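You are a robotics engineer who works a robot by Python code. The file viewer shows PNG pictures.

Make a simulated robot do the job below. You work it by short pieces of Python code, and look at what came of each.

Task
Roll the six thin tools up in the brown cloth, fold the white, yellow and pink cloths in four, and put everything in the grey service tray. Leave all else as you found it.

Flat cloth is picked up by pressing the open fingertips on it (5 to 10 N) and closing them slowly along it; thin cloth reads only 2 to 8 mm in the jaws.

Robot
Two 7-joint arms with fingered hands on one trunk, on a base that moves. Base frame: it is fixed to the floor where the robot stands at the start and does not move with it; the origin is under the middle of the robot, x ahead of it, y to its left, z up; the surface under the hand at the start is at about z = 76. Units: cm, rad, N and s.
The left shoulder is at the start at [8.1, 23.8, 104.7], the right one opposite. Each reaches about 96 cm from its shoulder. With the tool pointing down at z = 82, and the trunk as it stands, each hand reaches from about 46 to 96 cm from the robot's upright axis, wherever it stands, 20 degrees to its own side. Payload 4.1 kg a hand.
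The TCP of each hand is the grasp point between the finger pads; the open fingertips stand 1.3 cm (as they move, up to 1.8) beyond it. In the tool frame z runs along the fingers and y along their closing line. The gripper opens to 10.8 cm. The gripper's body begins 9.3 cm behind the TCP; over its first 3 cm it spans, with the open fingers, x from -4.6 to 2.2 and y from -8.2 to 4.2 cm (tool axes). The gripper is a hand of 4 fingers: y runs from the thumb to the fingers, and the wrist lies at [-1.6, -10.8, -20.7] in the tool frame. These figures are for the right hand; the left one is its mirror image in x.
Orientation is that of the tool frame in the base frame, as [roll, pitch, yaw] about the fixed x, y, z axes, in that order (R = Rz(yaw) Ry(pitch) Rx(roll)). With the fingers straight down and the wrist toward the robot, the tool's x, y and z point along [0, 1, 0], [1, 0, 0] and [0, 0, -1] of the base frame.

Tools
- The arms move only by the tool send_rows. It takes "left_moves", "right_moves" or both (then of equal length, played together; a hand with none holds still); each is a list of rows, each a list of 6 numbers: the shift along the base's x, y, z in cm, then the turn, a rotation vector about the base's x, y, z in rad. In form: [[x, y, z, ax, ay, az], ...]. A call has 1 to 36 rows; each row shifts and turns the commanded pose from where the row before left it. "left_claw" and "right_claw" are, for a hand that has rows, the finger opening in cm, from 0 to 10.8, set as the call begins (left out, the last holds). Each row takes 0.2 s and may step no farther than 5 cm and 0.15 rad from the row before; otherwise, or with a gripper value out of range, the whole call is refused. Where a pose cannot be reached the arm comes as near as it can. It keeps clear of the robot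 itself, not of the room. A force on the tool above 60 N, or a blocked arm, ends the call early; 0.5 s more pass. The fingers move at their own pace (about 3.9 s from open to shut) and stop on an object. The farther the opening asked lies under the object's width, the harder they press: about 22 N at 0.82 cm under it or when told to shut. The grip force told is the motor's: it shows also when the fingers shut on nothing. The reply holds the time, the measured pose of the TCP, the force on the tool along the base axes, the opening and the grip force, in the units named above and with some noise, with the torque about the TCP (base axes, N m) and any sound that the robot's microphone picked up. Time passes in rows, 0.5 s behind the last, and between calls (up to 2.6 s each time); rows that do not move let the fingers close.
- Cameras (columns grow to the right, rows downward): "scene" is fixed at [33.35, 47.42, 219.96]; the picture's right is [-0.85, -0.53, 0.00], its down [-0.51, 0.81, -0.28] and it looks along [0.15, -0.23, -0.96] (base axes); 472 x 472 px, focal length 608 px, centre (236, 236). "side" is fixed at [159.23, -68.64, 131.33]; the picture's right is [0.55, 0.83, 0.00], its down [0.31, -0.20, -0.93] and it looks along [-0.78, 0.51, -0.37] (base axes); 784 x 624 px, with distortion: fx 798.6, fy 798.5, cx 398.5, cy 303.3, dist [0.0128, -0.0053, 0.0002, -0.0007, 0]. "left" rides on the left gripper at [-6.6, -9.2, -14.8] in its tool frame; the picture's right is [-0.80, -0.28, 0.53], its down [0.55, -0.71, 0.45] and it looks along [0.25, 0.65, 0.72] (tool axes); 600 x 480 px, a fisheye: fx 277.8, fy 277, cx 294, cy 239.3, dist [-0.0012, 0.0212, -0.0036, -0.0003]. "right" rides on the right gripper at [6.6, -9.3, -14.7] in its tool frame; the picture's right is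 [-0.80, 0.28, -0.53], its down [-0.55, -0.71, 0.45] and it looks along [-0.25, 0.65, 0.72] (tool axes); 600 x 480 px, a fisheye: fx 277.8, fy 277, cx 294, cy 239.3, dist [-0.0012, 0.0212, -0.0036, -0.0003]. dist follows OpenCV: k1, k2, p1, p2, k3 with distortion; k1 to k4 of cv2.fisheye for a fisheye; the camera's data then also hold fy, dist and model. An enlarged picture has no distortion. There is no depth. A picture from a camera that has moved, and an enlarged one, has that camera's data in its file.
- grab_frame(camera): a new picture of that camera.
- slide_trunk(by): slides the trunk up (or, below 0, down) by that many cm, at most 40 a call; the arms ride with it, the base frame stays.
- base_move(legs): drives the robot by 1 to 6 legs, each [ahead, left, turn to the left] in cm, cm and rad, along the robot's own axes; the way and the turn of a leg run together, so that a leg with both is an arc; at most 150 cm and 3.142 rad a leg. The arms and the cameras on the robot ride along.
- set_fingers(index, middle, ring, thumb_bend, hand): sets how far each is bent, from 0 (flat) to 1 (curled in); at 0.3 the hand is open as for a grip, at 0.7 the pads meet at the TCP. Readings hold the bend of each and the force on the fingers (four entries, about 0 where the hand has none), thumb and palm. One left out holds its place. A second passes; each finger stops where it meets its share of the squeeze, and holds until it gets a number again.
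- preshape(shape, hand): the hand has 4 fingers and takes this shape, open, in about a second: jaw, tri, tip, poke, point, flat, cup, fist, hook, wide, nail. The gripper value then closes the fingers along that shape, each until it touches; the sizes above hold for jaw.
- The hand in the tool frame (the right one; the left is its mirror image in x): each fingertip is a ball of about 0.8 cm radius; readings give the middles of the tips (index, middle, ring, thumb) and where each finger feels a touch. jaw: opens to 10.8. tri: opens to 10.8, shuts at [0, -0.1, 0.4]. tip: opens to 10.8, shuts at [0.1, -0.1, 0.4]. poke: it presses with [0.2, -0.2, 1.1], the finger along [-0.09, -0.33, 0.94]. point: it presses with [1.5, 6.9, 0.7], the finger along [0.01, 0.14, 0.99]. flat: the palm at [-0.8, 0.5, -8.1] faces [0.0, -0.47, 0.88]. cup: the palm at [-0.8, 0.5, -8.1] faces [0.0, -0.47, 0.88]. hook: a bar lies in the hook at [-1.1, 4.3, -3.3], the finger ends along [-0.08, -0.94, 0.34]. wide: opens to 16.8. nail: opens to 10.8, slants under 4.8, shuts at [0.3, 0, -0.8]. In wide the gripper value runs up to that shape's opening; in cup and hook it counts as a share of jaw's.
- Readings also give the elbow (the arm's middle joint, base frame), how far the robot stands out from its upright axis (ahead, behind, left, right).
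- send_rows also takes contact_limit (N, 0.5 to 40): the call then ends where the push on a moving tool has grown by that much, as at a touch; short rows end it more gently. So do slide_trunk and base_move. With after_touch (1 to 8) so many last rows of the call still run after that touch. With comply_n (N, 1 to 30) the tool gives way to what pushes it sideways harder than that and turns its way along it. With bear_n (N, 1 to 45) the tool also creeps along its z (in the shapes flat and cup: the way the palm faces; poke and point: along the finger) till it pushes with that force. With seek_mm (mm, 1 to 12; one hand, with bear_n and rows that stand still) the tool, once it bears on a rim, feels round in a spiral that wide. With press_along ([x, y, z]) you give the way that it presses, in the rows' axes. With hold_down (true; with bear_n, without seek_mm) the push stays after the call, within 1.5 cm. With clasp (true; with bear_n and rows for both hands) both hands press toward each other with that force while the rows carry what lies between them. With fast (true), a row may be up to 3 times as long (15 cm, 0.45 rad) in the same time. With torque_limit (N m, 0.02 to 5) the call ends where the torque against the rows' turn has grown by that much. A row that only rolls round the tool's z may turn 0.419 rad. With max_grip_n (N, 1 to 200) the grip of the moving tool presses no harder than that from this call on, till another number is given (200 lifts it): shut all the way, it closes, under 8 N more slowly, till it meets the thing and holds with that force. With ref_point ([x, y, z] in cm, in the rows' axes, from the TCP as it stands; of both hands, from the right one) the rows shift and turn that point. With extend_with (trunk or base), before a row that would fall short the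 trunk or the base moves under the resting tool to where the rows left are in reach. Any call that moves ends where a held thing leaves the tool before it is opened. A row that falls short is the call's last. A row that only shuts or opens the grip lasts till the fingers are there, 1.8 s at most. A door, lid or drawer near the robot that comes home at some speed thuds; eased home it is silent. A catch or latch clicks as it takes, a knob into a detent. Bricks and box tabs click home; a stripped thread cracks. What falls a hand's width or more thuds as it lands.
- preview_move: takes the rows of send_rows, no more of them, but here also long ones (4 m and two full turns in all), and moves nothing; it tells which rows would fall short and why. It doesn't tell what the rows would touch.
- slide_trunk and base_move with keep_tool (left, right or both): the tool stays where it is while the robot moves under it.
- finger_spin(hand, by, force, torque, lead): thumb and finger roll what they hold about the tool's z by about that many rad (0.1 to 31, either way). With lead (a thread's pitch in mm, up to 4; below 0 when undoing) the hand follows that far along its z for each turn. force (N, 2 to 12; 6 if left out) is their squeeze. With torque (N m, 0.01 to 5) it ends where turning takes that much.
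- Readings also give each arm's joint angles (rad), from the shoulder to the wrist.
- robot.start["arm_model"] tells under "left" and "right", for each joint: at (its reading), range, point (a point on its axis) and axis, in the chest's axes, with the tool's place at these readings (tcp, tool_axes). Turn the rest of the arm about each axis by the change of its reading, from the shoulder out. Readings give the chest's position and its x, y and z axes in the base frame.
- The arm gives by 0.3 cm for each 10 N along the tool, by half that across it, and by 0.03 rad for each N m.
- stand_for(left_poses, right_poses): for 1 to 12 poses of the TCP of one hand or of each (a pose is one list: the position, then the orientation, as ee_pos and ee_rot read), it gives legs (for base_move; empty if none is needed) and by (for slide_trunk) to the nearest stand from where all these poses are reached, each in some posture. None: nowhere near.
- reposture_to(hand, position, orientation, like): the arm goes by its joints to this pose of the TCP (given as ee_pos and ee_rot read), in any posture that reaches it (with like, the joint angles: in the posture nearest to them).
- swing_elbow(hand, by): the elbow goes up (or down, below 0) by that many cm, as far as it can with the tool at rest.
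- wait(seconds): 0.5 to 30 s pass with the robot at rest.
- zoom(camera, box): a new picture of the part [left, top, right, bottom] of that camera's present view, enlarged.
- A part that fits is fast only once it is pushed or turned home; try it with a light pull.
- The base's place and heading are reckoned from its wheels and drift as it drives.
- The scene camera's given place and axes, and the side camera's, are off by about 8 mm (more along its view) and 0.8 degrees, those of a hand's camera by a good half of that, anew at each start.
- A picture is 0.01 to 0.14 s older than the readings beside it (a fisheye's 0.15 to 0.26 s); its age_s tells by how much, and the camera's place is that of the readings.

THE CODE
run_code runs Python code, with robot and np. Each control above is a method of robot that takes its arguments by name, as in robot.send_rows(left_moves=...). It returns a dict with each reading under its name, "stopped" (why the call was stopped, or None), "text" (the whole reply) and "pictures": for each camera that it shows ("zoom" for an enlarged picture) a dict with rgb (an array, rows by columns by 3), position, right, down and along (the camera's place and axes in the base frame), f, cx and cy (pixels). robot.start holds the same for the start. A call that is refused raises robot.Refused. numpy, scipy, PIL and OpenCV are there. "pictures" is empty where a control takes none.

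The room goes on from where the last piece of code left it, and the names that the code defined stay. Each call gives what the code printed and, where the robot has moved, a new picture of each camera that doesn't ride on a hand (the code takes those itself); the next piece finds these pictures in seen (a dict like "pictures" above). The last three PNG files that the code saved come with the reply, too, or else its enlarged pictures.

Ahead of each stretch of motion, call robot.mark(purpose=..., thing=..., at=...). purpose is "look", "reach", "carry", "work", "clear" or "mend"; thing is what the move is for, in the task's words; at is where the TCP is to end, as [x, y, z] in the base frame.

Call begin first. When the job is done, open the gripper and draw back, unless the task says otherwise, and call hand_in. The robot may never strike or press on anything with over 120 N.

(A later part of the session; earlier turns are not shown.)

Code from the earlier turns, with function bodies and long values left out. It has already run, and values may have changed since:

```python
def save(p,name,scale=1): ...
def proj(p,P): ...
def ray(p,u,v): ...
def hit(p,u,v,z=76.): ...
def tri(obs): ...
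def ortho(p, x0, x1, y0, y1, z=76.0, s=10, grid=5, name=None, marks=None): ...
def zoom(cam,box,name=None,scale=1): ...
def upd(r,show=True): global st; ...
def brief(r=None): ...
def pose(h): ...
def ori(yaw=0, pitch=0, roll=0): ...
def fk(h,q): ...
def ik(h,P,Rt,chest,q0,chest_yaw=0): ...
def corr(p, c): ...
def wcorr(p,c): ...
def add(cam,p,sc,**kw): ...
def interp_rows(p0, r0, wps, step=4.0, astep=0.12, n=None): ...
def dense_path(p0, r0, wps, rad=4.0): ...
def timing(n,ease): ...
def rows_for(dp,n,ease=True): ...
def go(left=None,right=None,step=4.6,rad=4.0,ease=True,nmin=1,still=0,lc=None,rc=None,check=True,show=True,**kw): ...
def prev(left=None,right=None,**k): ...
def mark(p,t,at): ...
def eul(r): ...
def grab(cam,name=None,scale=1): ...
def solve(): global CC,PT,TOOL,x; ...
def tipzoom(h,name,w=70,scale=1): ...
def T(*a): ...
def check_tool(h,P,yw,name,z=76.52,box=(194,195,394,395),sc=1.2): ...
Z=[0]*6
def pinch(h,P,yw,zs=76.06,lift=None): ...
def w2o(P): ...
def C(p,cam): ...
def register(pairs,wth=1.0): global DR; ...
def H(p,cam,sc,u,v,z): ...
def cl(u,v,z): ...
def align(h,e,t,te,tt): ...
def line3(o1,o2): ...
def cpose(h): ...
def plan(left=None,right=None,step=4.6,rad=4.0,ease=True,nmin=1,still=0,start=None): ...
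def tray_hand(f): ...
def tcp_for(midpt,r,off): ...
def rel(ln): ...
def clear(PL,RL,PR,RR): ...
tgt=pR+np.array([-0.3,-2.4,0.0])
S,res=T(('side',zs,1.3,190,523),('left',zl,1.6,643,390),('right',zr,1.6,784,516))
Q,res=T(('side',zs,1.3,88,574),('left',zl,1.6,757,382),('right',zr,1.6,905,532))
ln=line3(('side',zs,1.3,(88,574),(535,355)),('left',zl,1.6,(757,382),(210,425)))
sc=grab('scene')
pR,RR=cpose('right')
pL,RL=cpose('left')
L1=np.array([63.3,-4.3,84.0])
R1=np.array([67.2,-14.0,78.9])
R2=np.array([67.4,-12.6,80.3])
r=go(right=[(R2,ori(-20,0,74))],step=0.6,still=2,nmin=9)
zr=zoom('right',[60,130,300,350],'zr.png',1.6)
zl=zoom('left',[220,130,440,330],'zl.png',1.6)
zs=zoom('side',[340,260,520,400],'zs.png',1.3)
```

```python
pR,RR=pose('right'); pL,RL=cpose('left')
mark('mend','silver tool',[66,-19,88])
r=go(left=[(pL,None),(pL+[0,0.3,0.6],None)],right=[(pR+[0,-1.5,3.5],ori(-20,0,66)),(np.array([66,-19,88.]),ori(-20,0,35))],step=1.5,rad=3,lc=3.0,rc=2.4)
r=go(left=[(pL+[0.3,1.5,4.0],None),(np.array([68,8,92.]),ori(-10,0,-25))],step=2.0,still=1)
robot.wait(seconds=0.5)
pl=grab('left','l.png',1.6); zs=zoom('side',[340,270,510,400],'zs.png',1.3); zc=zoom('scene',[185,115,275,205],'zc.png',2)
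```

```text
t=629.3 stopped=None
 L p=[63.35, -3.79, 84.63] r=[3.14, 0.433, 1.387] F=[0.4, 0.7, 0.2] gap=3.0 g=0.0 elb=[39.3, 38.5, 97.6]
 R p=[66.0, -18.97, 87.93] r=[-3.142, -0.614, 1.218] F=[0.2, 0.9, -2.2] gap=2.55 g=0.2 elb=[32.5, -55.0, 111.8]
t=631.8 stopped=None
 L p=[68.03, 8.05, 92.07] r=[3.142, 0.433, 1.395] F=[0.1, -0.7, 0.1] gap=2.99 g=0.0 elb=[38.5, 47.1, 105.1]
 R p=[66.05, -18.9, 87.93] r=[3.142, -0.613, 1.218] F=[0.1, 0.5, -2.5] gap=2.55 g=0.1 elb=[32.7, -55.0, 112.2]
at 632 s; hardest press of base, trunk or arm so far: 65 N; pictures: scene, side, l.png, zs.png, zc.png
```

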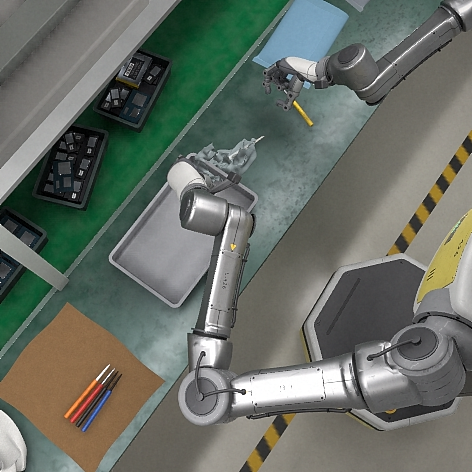

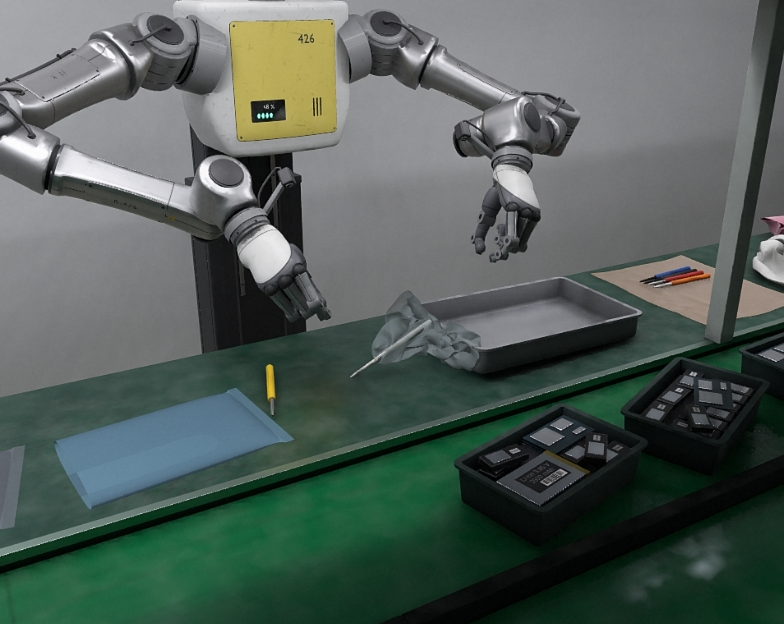

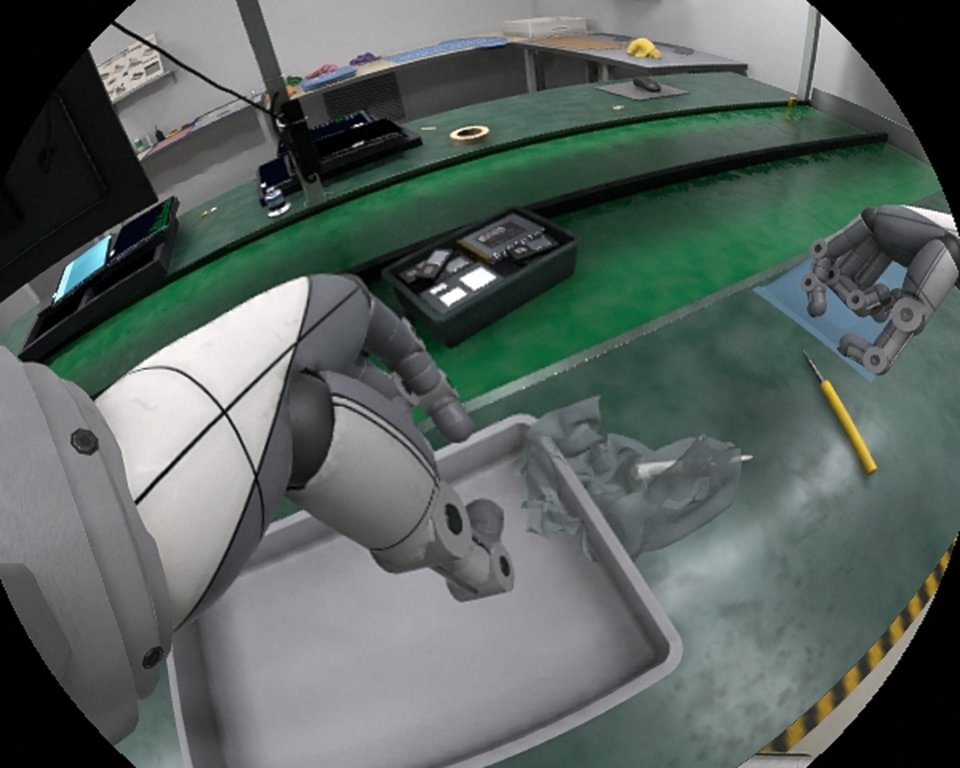

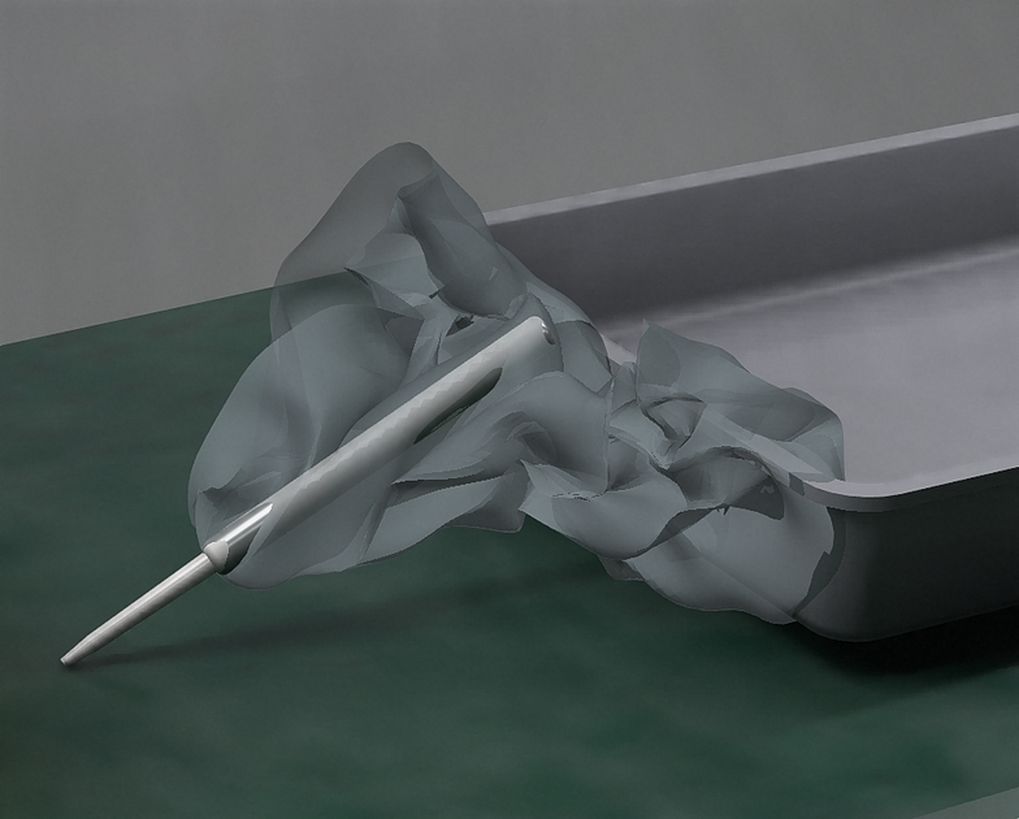

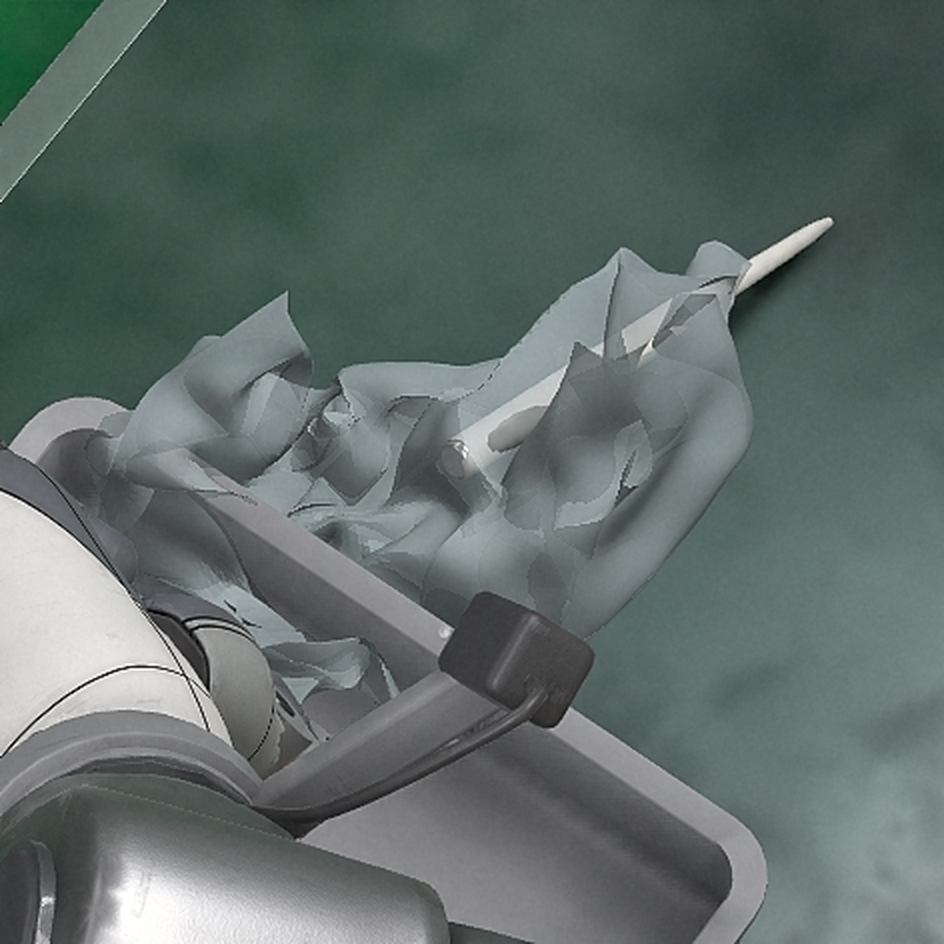

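```python
zl=zoom('left',[370,245,480,345],'zl.png',1.6); pr=grab('right','r.png',1.6); zs2=zoom('side',[395,295,455,345],'zs2.png',1.3)
```

```text
at 632 s; hardest press of base, trunk or arm so far: 65 N; pictures: zl.png, r.png, zs2.png
```

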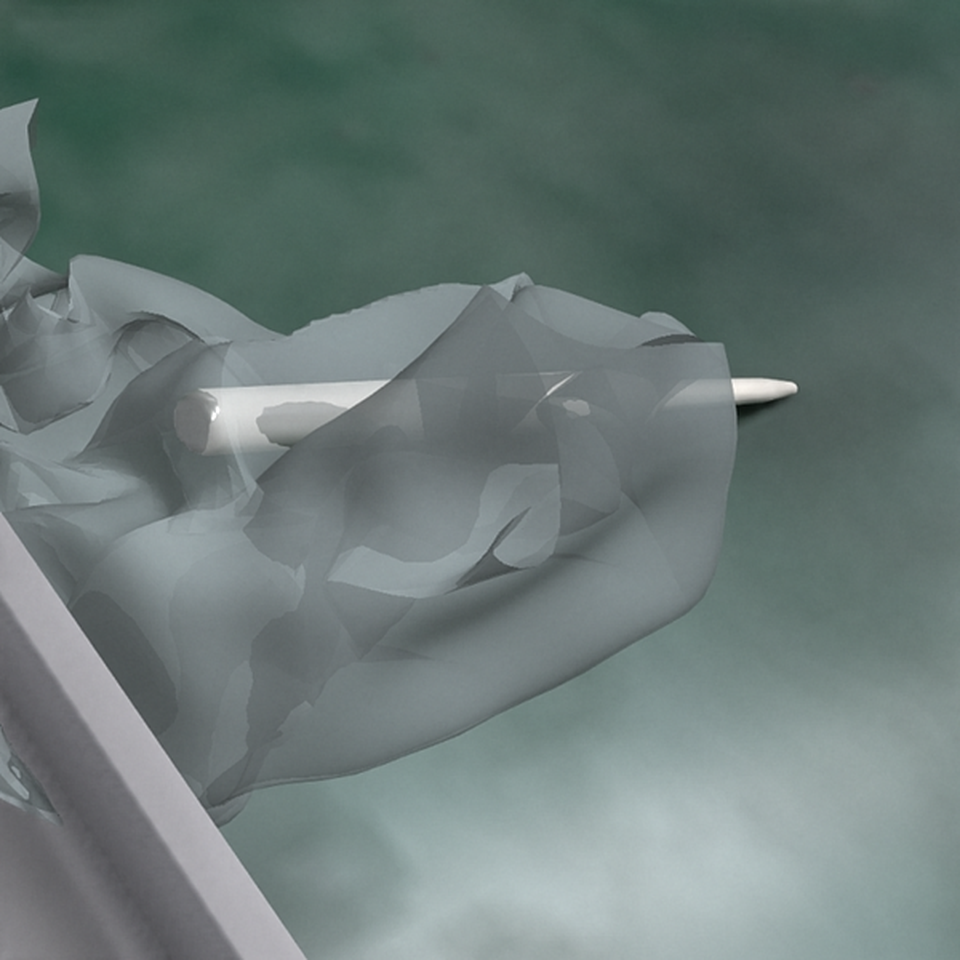

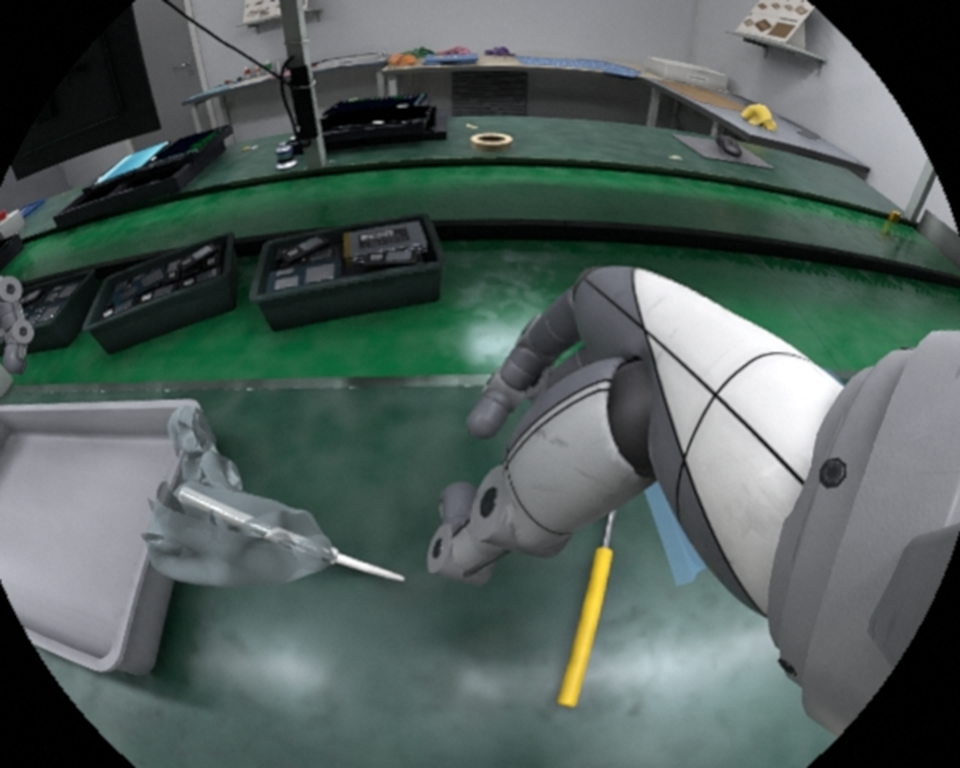

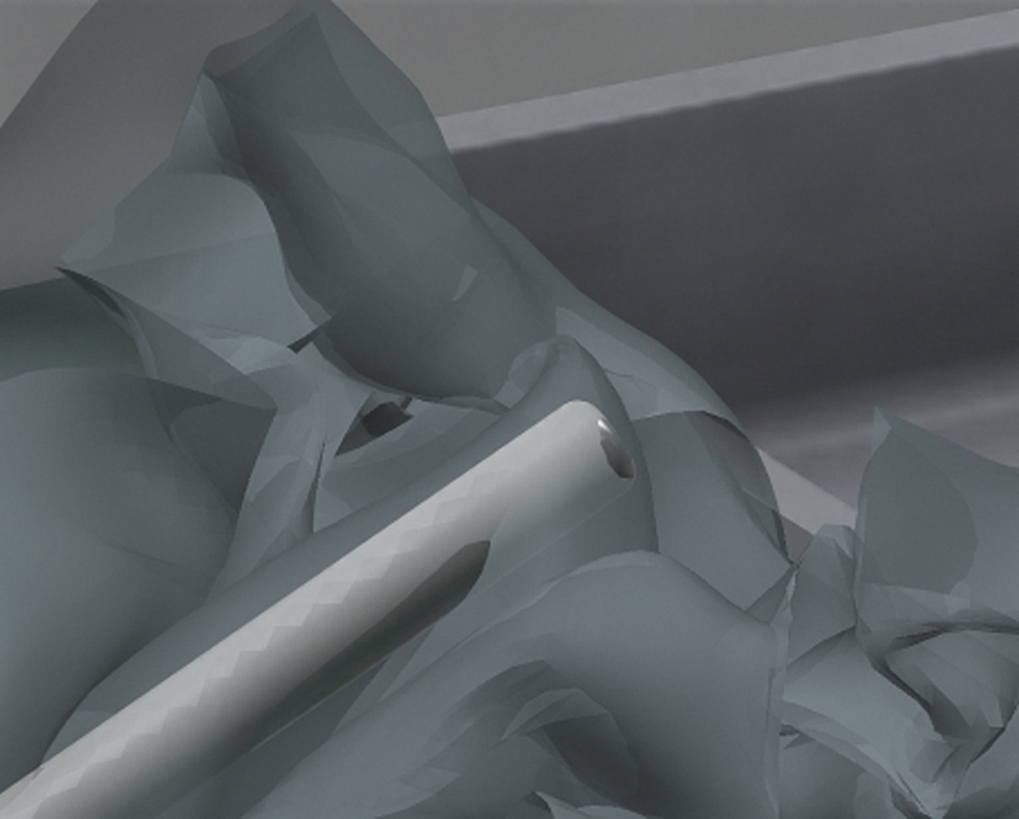

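```python
import os,glob
from PIL import Image
print([(os.path.basename(f),int(os.path.getmtime(f))%100000) for f in sorted(glob.glob('*.png'),key=os.path.getmtime)])
P0=robot.start['pictures']; print(P0.keys())
im=Image.fromarray(P0['side']['rgb']).crop((330,300,530,420)).resize((1200,720),Image.LANCZOS); im.save('a.png')
im=Image.fromarray(P0['scene']['rgb']).crop((185,105,295,215)).resize((880,880),Image.LANCZOS); im.save('b.png')
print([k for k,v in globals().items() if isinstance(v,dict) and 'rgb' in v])
```

```text
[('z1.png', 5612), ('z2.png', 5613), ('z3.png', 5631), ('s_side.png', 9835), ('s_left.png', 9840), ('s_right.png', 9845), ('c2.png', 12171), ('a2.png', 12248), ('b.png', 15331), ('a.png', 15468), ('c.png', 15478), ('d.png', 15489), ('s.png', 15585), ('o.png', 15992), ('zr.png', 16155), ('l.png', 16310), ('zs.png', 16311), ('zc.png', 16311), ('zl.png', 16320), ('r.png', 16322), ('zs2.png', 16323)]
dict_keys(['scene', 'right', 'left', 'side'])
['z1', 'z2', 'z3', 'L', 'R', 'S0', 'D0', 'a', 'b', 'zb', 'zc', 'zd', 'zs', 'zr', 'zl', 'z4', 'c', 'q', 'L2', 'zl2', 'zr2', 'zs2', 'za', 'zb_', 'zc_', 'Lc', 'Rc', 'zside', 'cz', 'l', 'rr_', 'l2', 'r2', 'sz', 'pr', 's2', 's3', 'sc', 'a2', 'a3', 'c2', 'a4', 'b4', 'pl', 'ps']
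at 632 s; hardest press of base, trunk or arm so far: 65 N; pictures: a.png, b.png
```

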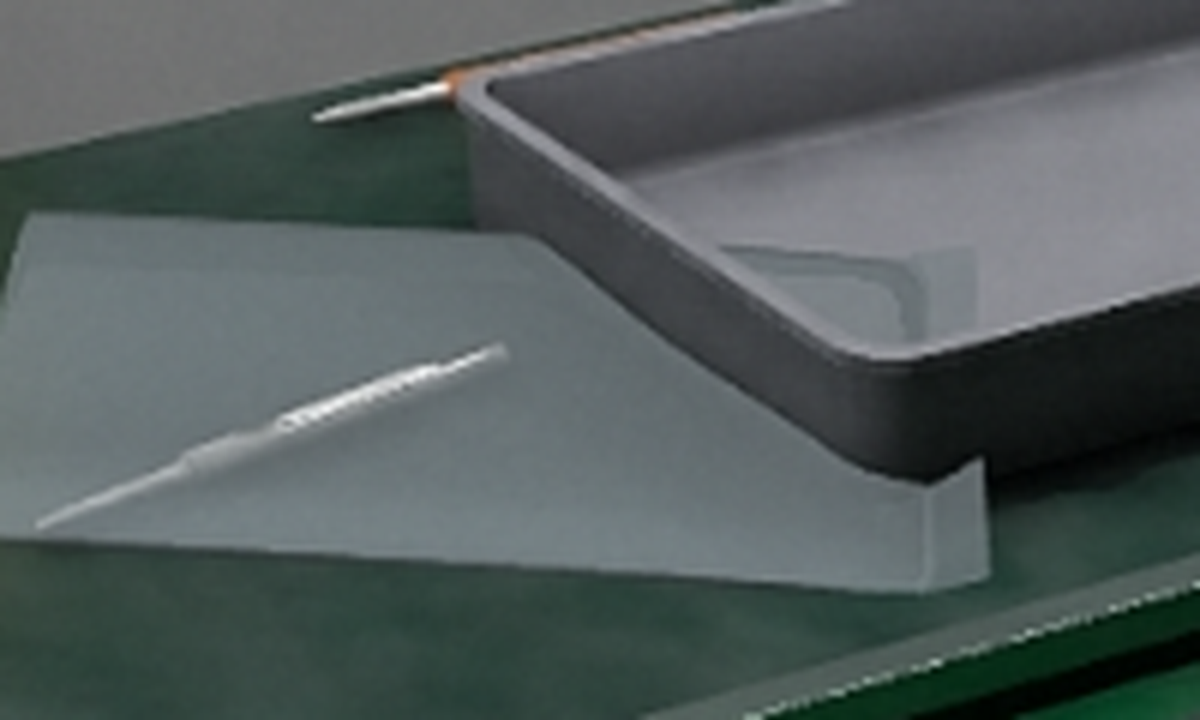

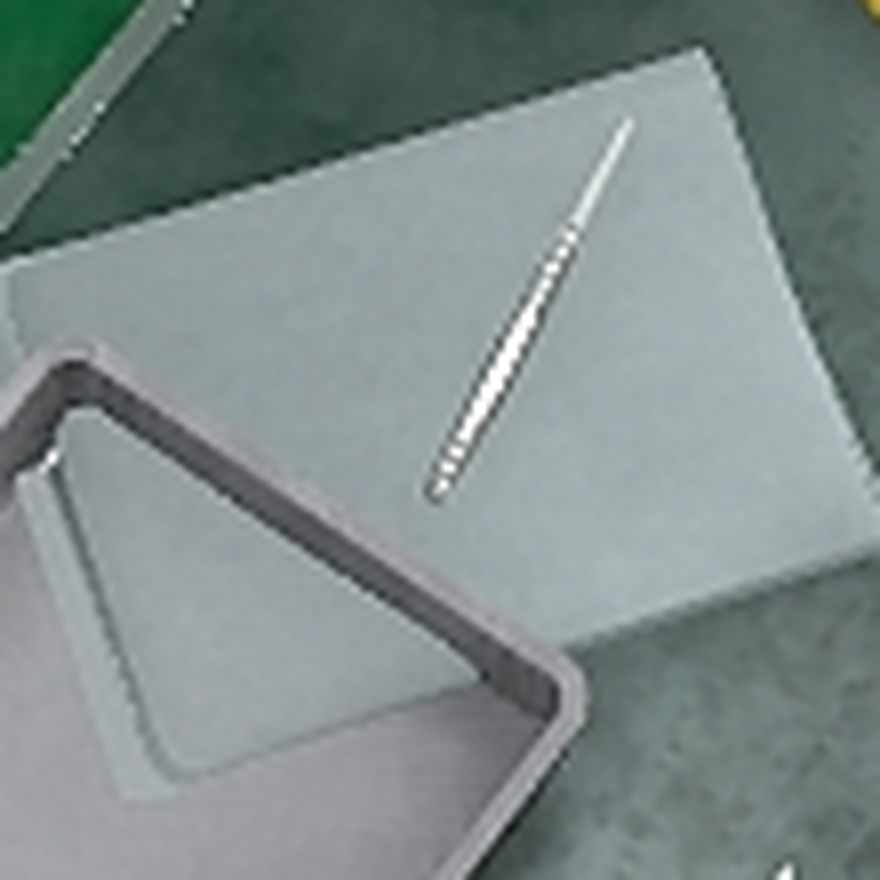

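```python
zb1=zoom('side',[0,380,310,540],'a.png',1.4); zb2=zoom('side',[30,425,130,515],'b.png',1.1); zb3=zoom('side',[210,380,300,450],'c.png',1.1)
```

```text
at 632 s; hardest press of base, trunk or arm so far: 65 N; pictures: a.png, b.png, c.png
```

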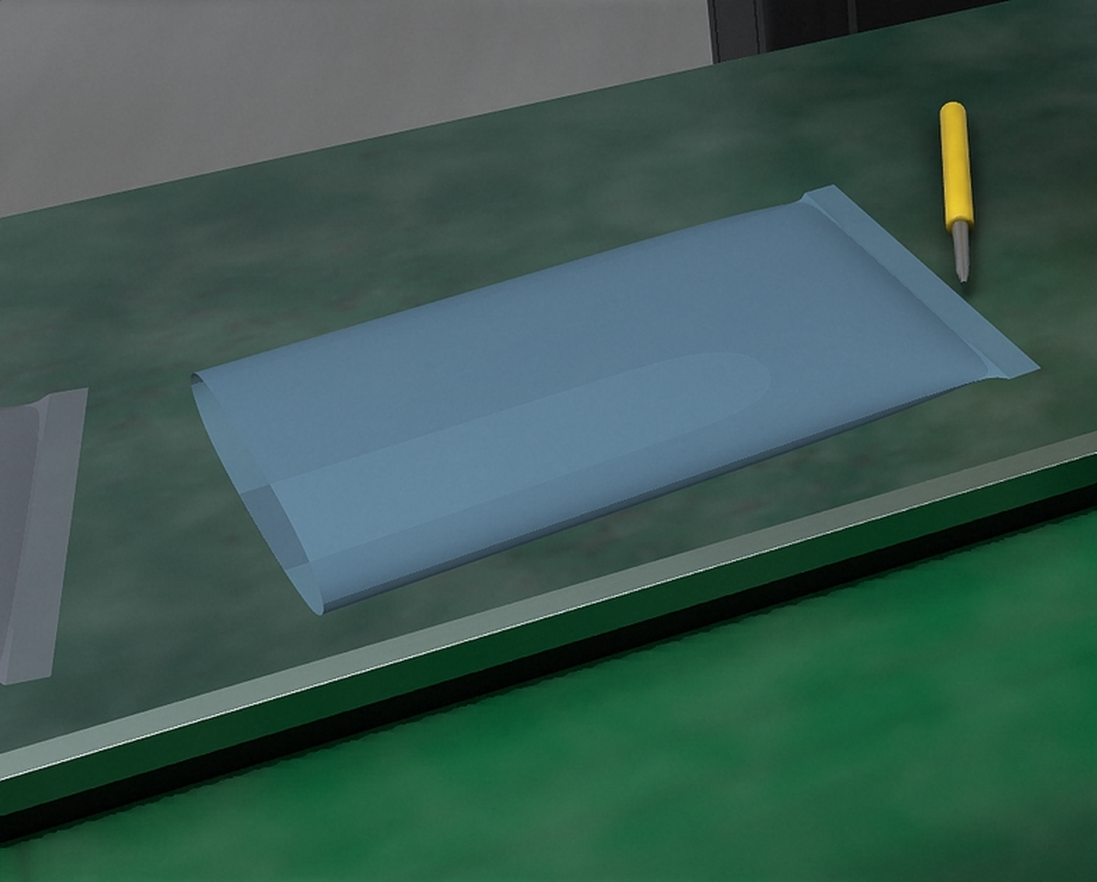

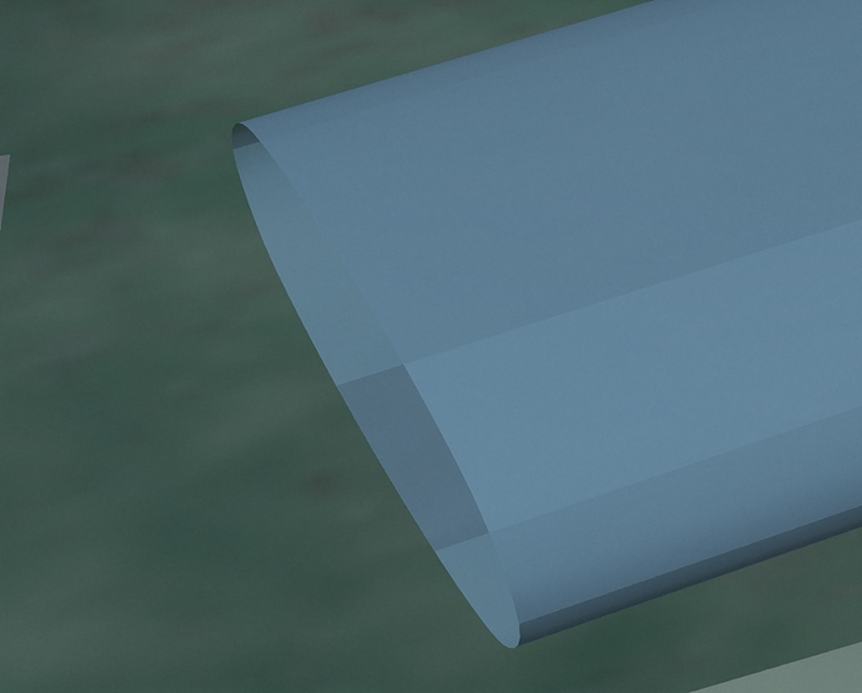

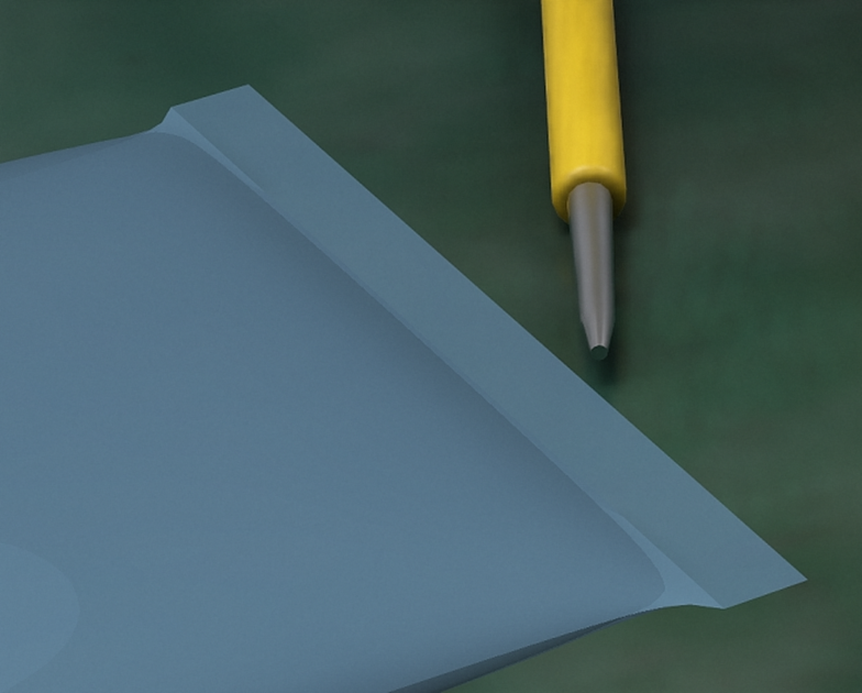

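```python
import shutil
for n in ['z1','z2','z3']:
    Image.open(n+'.png').save('old_'+n+'.png')
```

```text
at 632 s; hardest press of base, trunk or arm so far: 65 N; pictures: old_z1.png, old_z2.png, old_z3.png
```

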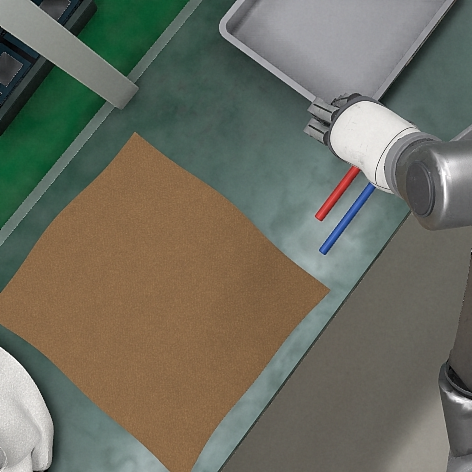

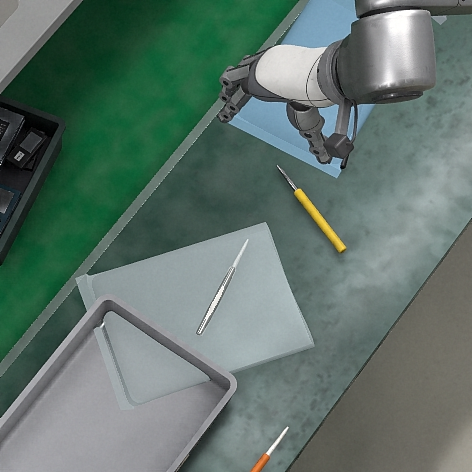

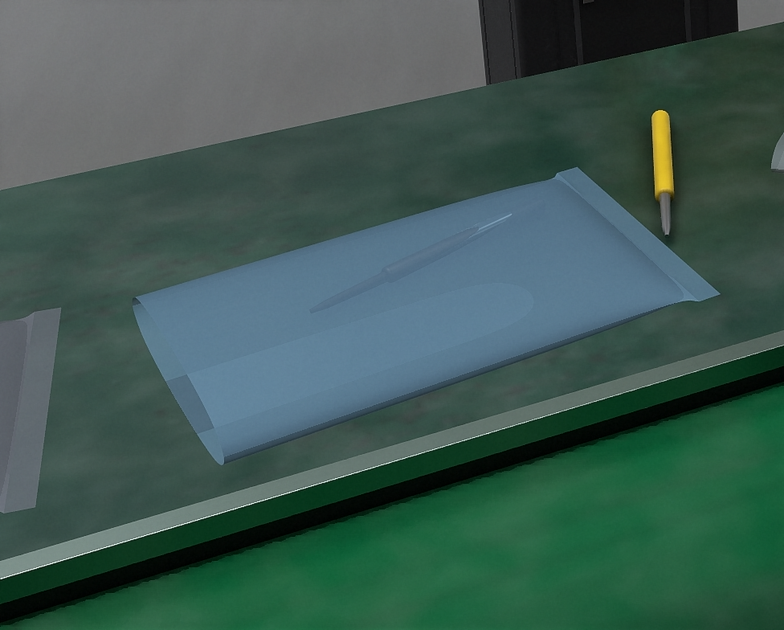

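```python
def enh(pic,name,scale=1,lo=1,hi=99):
    a=pic['rgb'].astype(float); l,h=np.percentile(a,[lo,hi]); a=np.clip((a-l)/(h-l),0,1)**0.9*255
    im=Image.fromarray(a.astype(np.uint8)); im=im.resize((int(im.width*scale),int(im.height*scale)),Image.LANCZOS); im.save(name)
zr=zoom('right',[135,300,235,380]); enh(zr,'zr.png',1.6,1,97)
zs=zoom('side',[355,315,425,371]); enh(zs,'zs.png',1.3,1,97)
zc=zoom('scene',[222,128,266,172]); enh(zc,'zc.png',2,1,97)
```

```text
at 632 s; hardest press of base, trunk or arm so far: 65 N; pictures: zr.png, zs.png, zc.png
```

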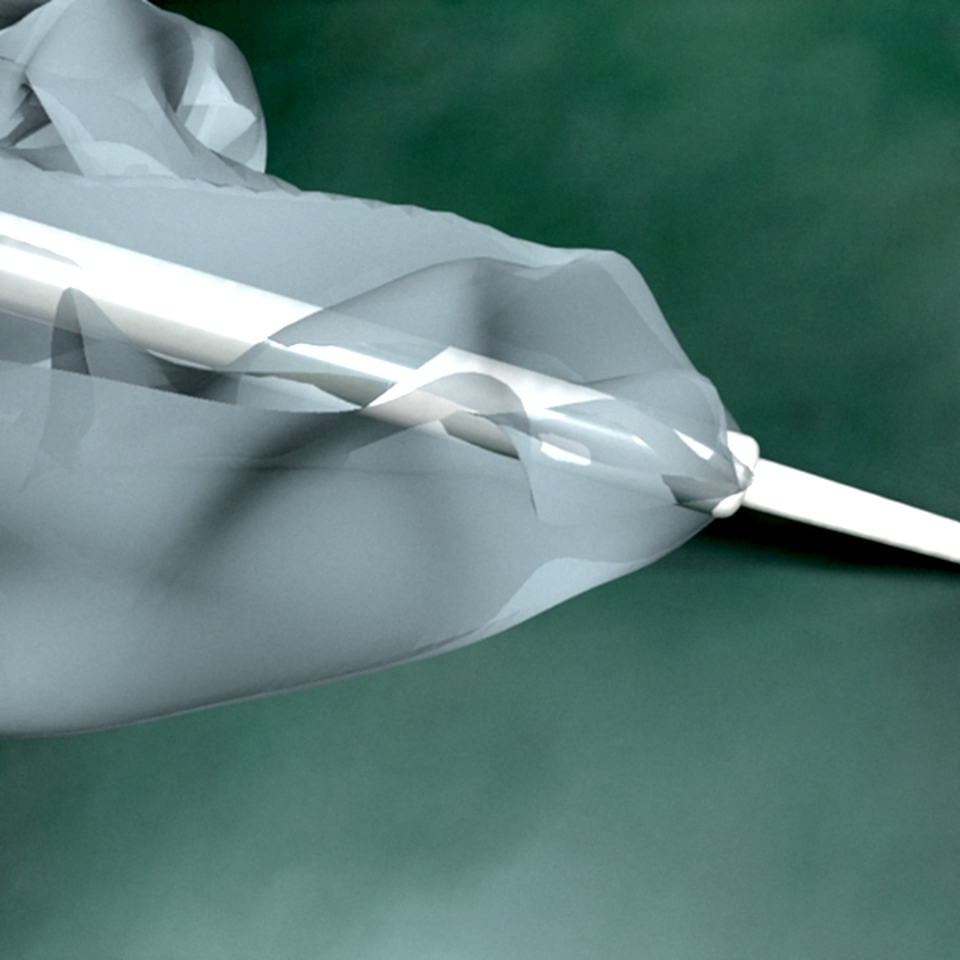

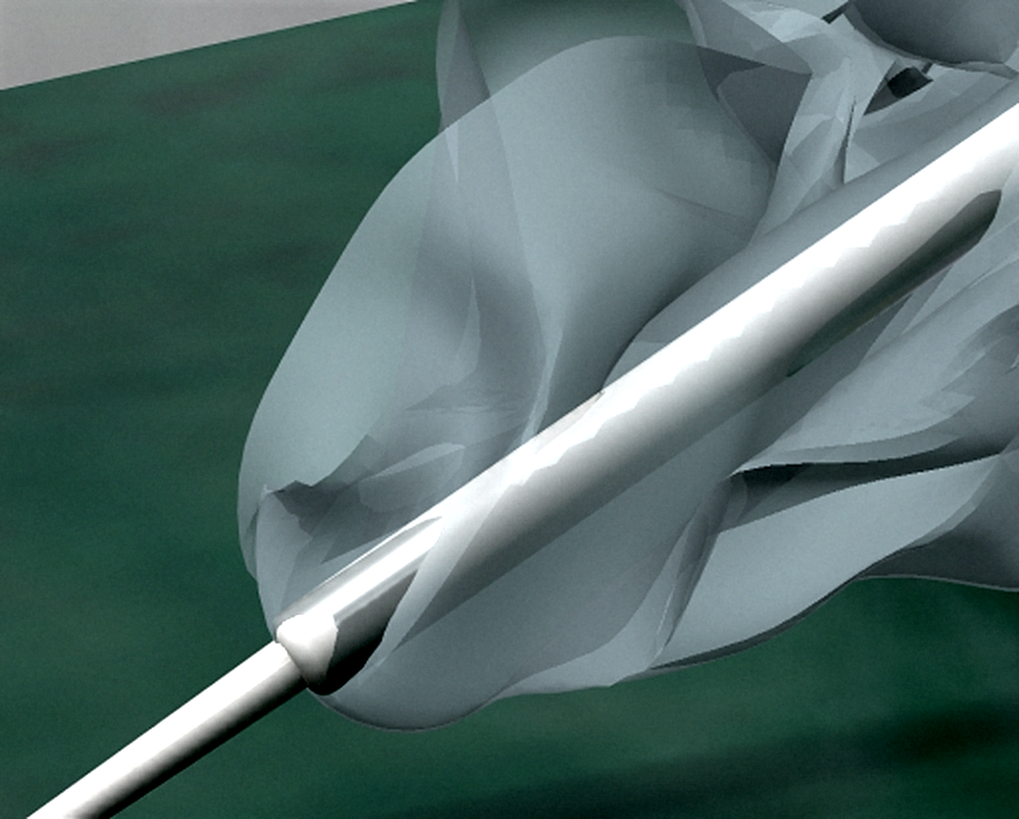

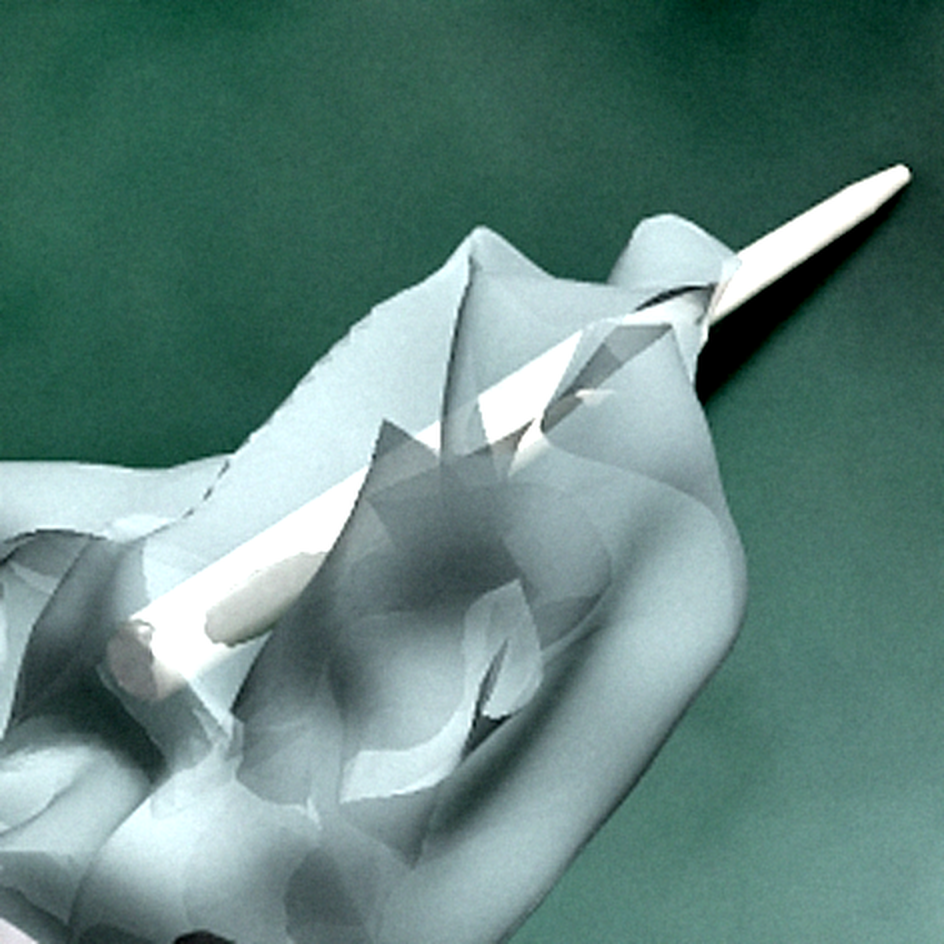

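```python
S,res=T(('side',zs,1.3,303,657),('right',zr,1.6,745,474),('scene',zc,2,722,292)); print('shoulder',S,res)
zr2=zoom('right',[195,320,275,384],'zr2.png',1.4); zs2=zoom('side',[340,340,390,380],'zs2.png',1.0)
print('lobe',T(('side',zs,1.3,400,722),('scene',zc,2,665,216)))
print('peak',T(('side',zs,1.3,655,665),('scene',zc,2,478,230)), T(('side',zs,1.3,735,472),('scene',zc,2,478,230)),T(('right',zr,1.6,615,252),('scene',zc,2,478,230)))
```

```text
shoulder [ 65.67 -10.68  78.43] [0.24 0.14 0.34]
lobe (array([ 66.96, -10.85,  78.29]), array([0.7, 0.7]))
peak (array([68.61, -8.99, 79.16]), array([0.87, 0.87])) (array([68.27, -8.05, 81.02]), array([1.08, 1.08])) (array([67.8 , -9.14, 80.64]), array([0.05, 0.05]))
at 632 s; hardest press of base, trunk or arm so far: 65 N; pictures: zr2.png, zs2.png
```

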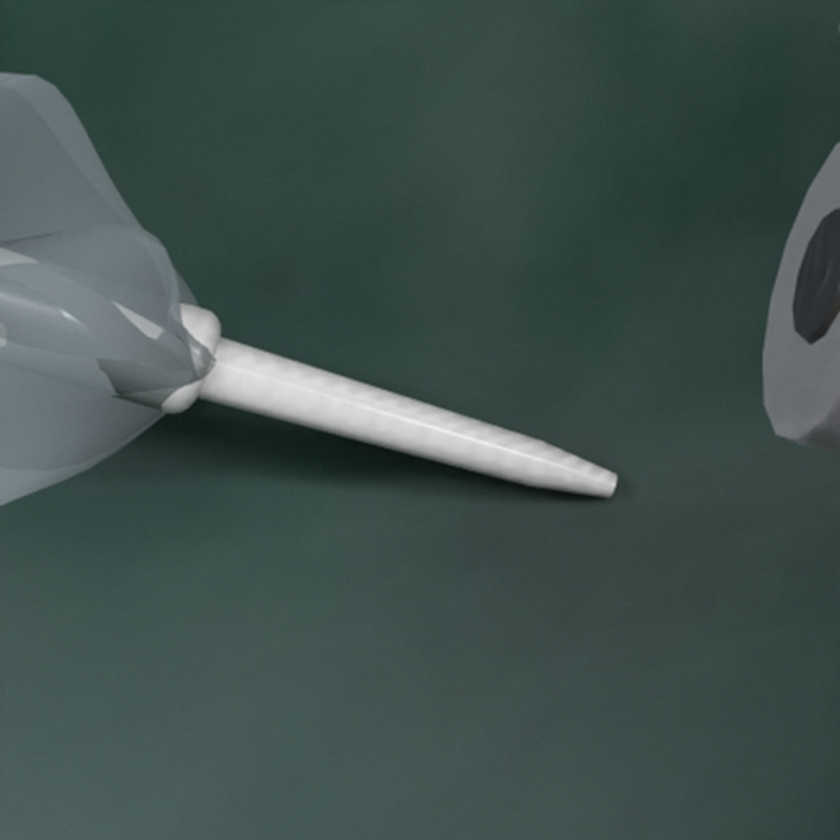

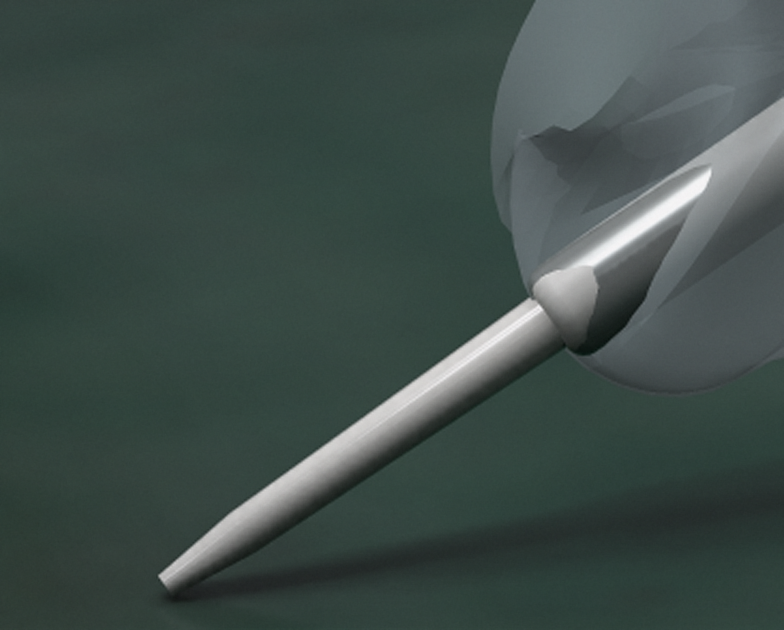

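```python
tip,res=T(('side',zs2,1.0,168,585),('right',zr2,1.4,612,485)); print('tip',tip,res)
S,res=T(('side',zs2,1.0,555,322),('right',zr2,1.4,210,368)); print('sh',S,res)
print(H(zr2,'right',1.4,612,485,76.17))
d=(S-tip); print(np.linalg.norm(d), d/np.linalg.norm(d), np.degrees(np.arctan2(d[1],d[0])))
tip=H(zr2,'right',1.4,612,485,76.17); d=(S-tip); d/=np.linalg.norm(d); print(d,np.degrees(np.arctan2(d[1],d[0])))
Pp=tip+2.3*d; Rr=ori(np.degrees(np.arctan2(d[1],d[0]))-90-4,0,28)
Pt=Pp-Rr.apply([0.35,-0.15,-0.35]); print(Pp,Pt)
PL=np.array([72.0,11.0,77.3]); RLo=ori(-10,0,-12)
print(clear(PL,RLo,Pt,Rr))
prev(left=[(PL+[0,0,3],RLo),(PL,RLo)],right=[(Pt-Rr.apply([0,0,3]),Rr),(Pt,Rr)])
```

```text
tip [ 65.01 -14.46  76.11] [0. 0.]
sh [ 65.75 -10.58  78.22] [0.02 0.02]
[ 64.9938208  -14.46994904  76.17      ]
4.478180434060244 [0.16524569 0.86642333 0.47117351] 79.20213136539778
[0.16948553 0.87187013 0.45947485] 78.99929452621267
[ 65.38363751 -12.46464775  77.22679216] [ 65.49106877 -12.64325744  76.75344545]
[(21.4, 'cam', 'cam'), (25.2, 'cam', 'body'), (25.5, 'pip', 'pip')]
every row is in reach
left fingertips at the last pose, as now bent (base frame): [[74.3, 10.6, 78.0], [71.9, 13.0, 82.0], [71.9, 15.0, 82.5], [69.8, 11.6, 78.1]]
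right fingertips at the last pose, as now bent (base frame): [[67.4, -13.4, 77.6], [64.3, -15.6, 80.9], [63.4, -17.5, 80.8], [63.3, -12.5, 77.6]]
at 632 s; hardest press of base, trunk or arm so far: 65 N; pictures: scene, side
```

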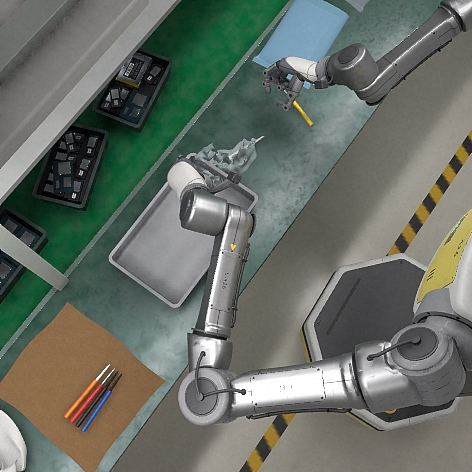

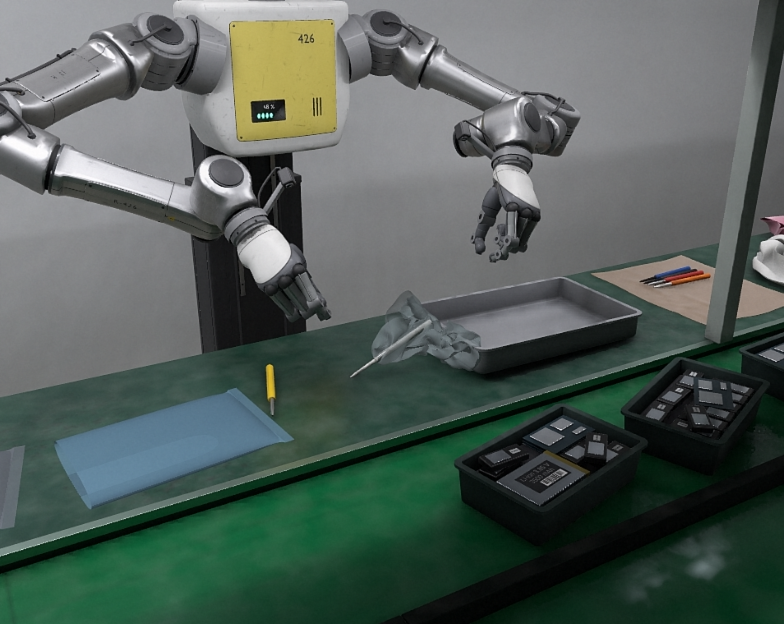

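```python
PL=np.array([69.3,12.0,78.4]); RLo=ori(-5,0,-8)
mark('mend','silver tool',Pt)
r=go(left=[(PL+[0,0,5],RLo),(PL,RLo)],right=[(Pt-Rr.apply([0,0,3.5]),Rr),(Pt,Rr)],step=2.0,lc=5.5,rc=2.0,still=1)
r=upd(robot.send_rows(left_moves=[Z]*7,bear_n=22,hold_down=True,press_along=[0,0,-1]),True)
zr=zoom('right',[200,195,400,395],'zr.png',1.4)
```

```text
t=634.5 stopped=None
 L p=[69.27, 12.02, 78.34] r=[3.14, 0.147, 1.483] F=[-1.1, -0.2, 2.0] gap=5.43 g=0.1 elb=[37.4, 44.3, 100.0]
 R p=[65.42, -12.65, 76.78] r=[-3.141, -0.487, 1.311] F=[0.6, 0.1, -0.8] gap=2.0 g=0.1 elb=[36.3, -49.11, 104.4]
t=636.4 stopped=None
 L p=[69.39, 11.96, 77.18] r=[3.14, 0.147, 1.483] F=[-4.2, 1.6, 22.0] gap=5.42 g=0.0 elb=[37.3, 43.8, 99.3]
 R p=[65.32, -12.66, 76.85] r=[3.14, -0.489, 1.312] F=[0.8, 0.2, -1.4] gap=2.0 g=0.0 elb=[36.3, -49.0, 104.4]
at 636 s; hardest press of base, trunk or arm so far: 65 N; pictures: scene, side, zr.png
```

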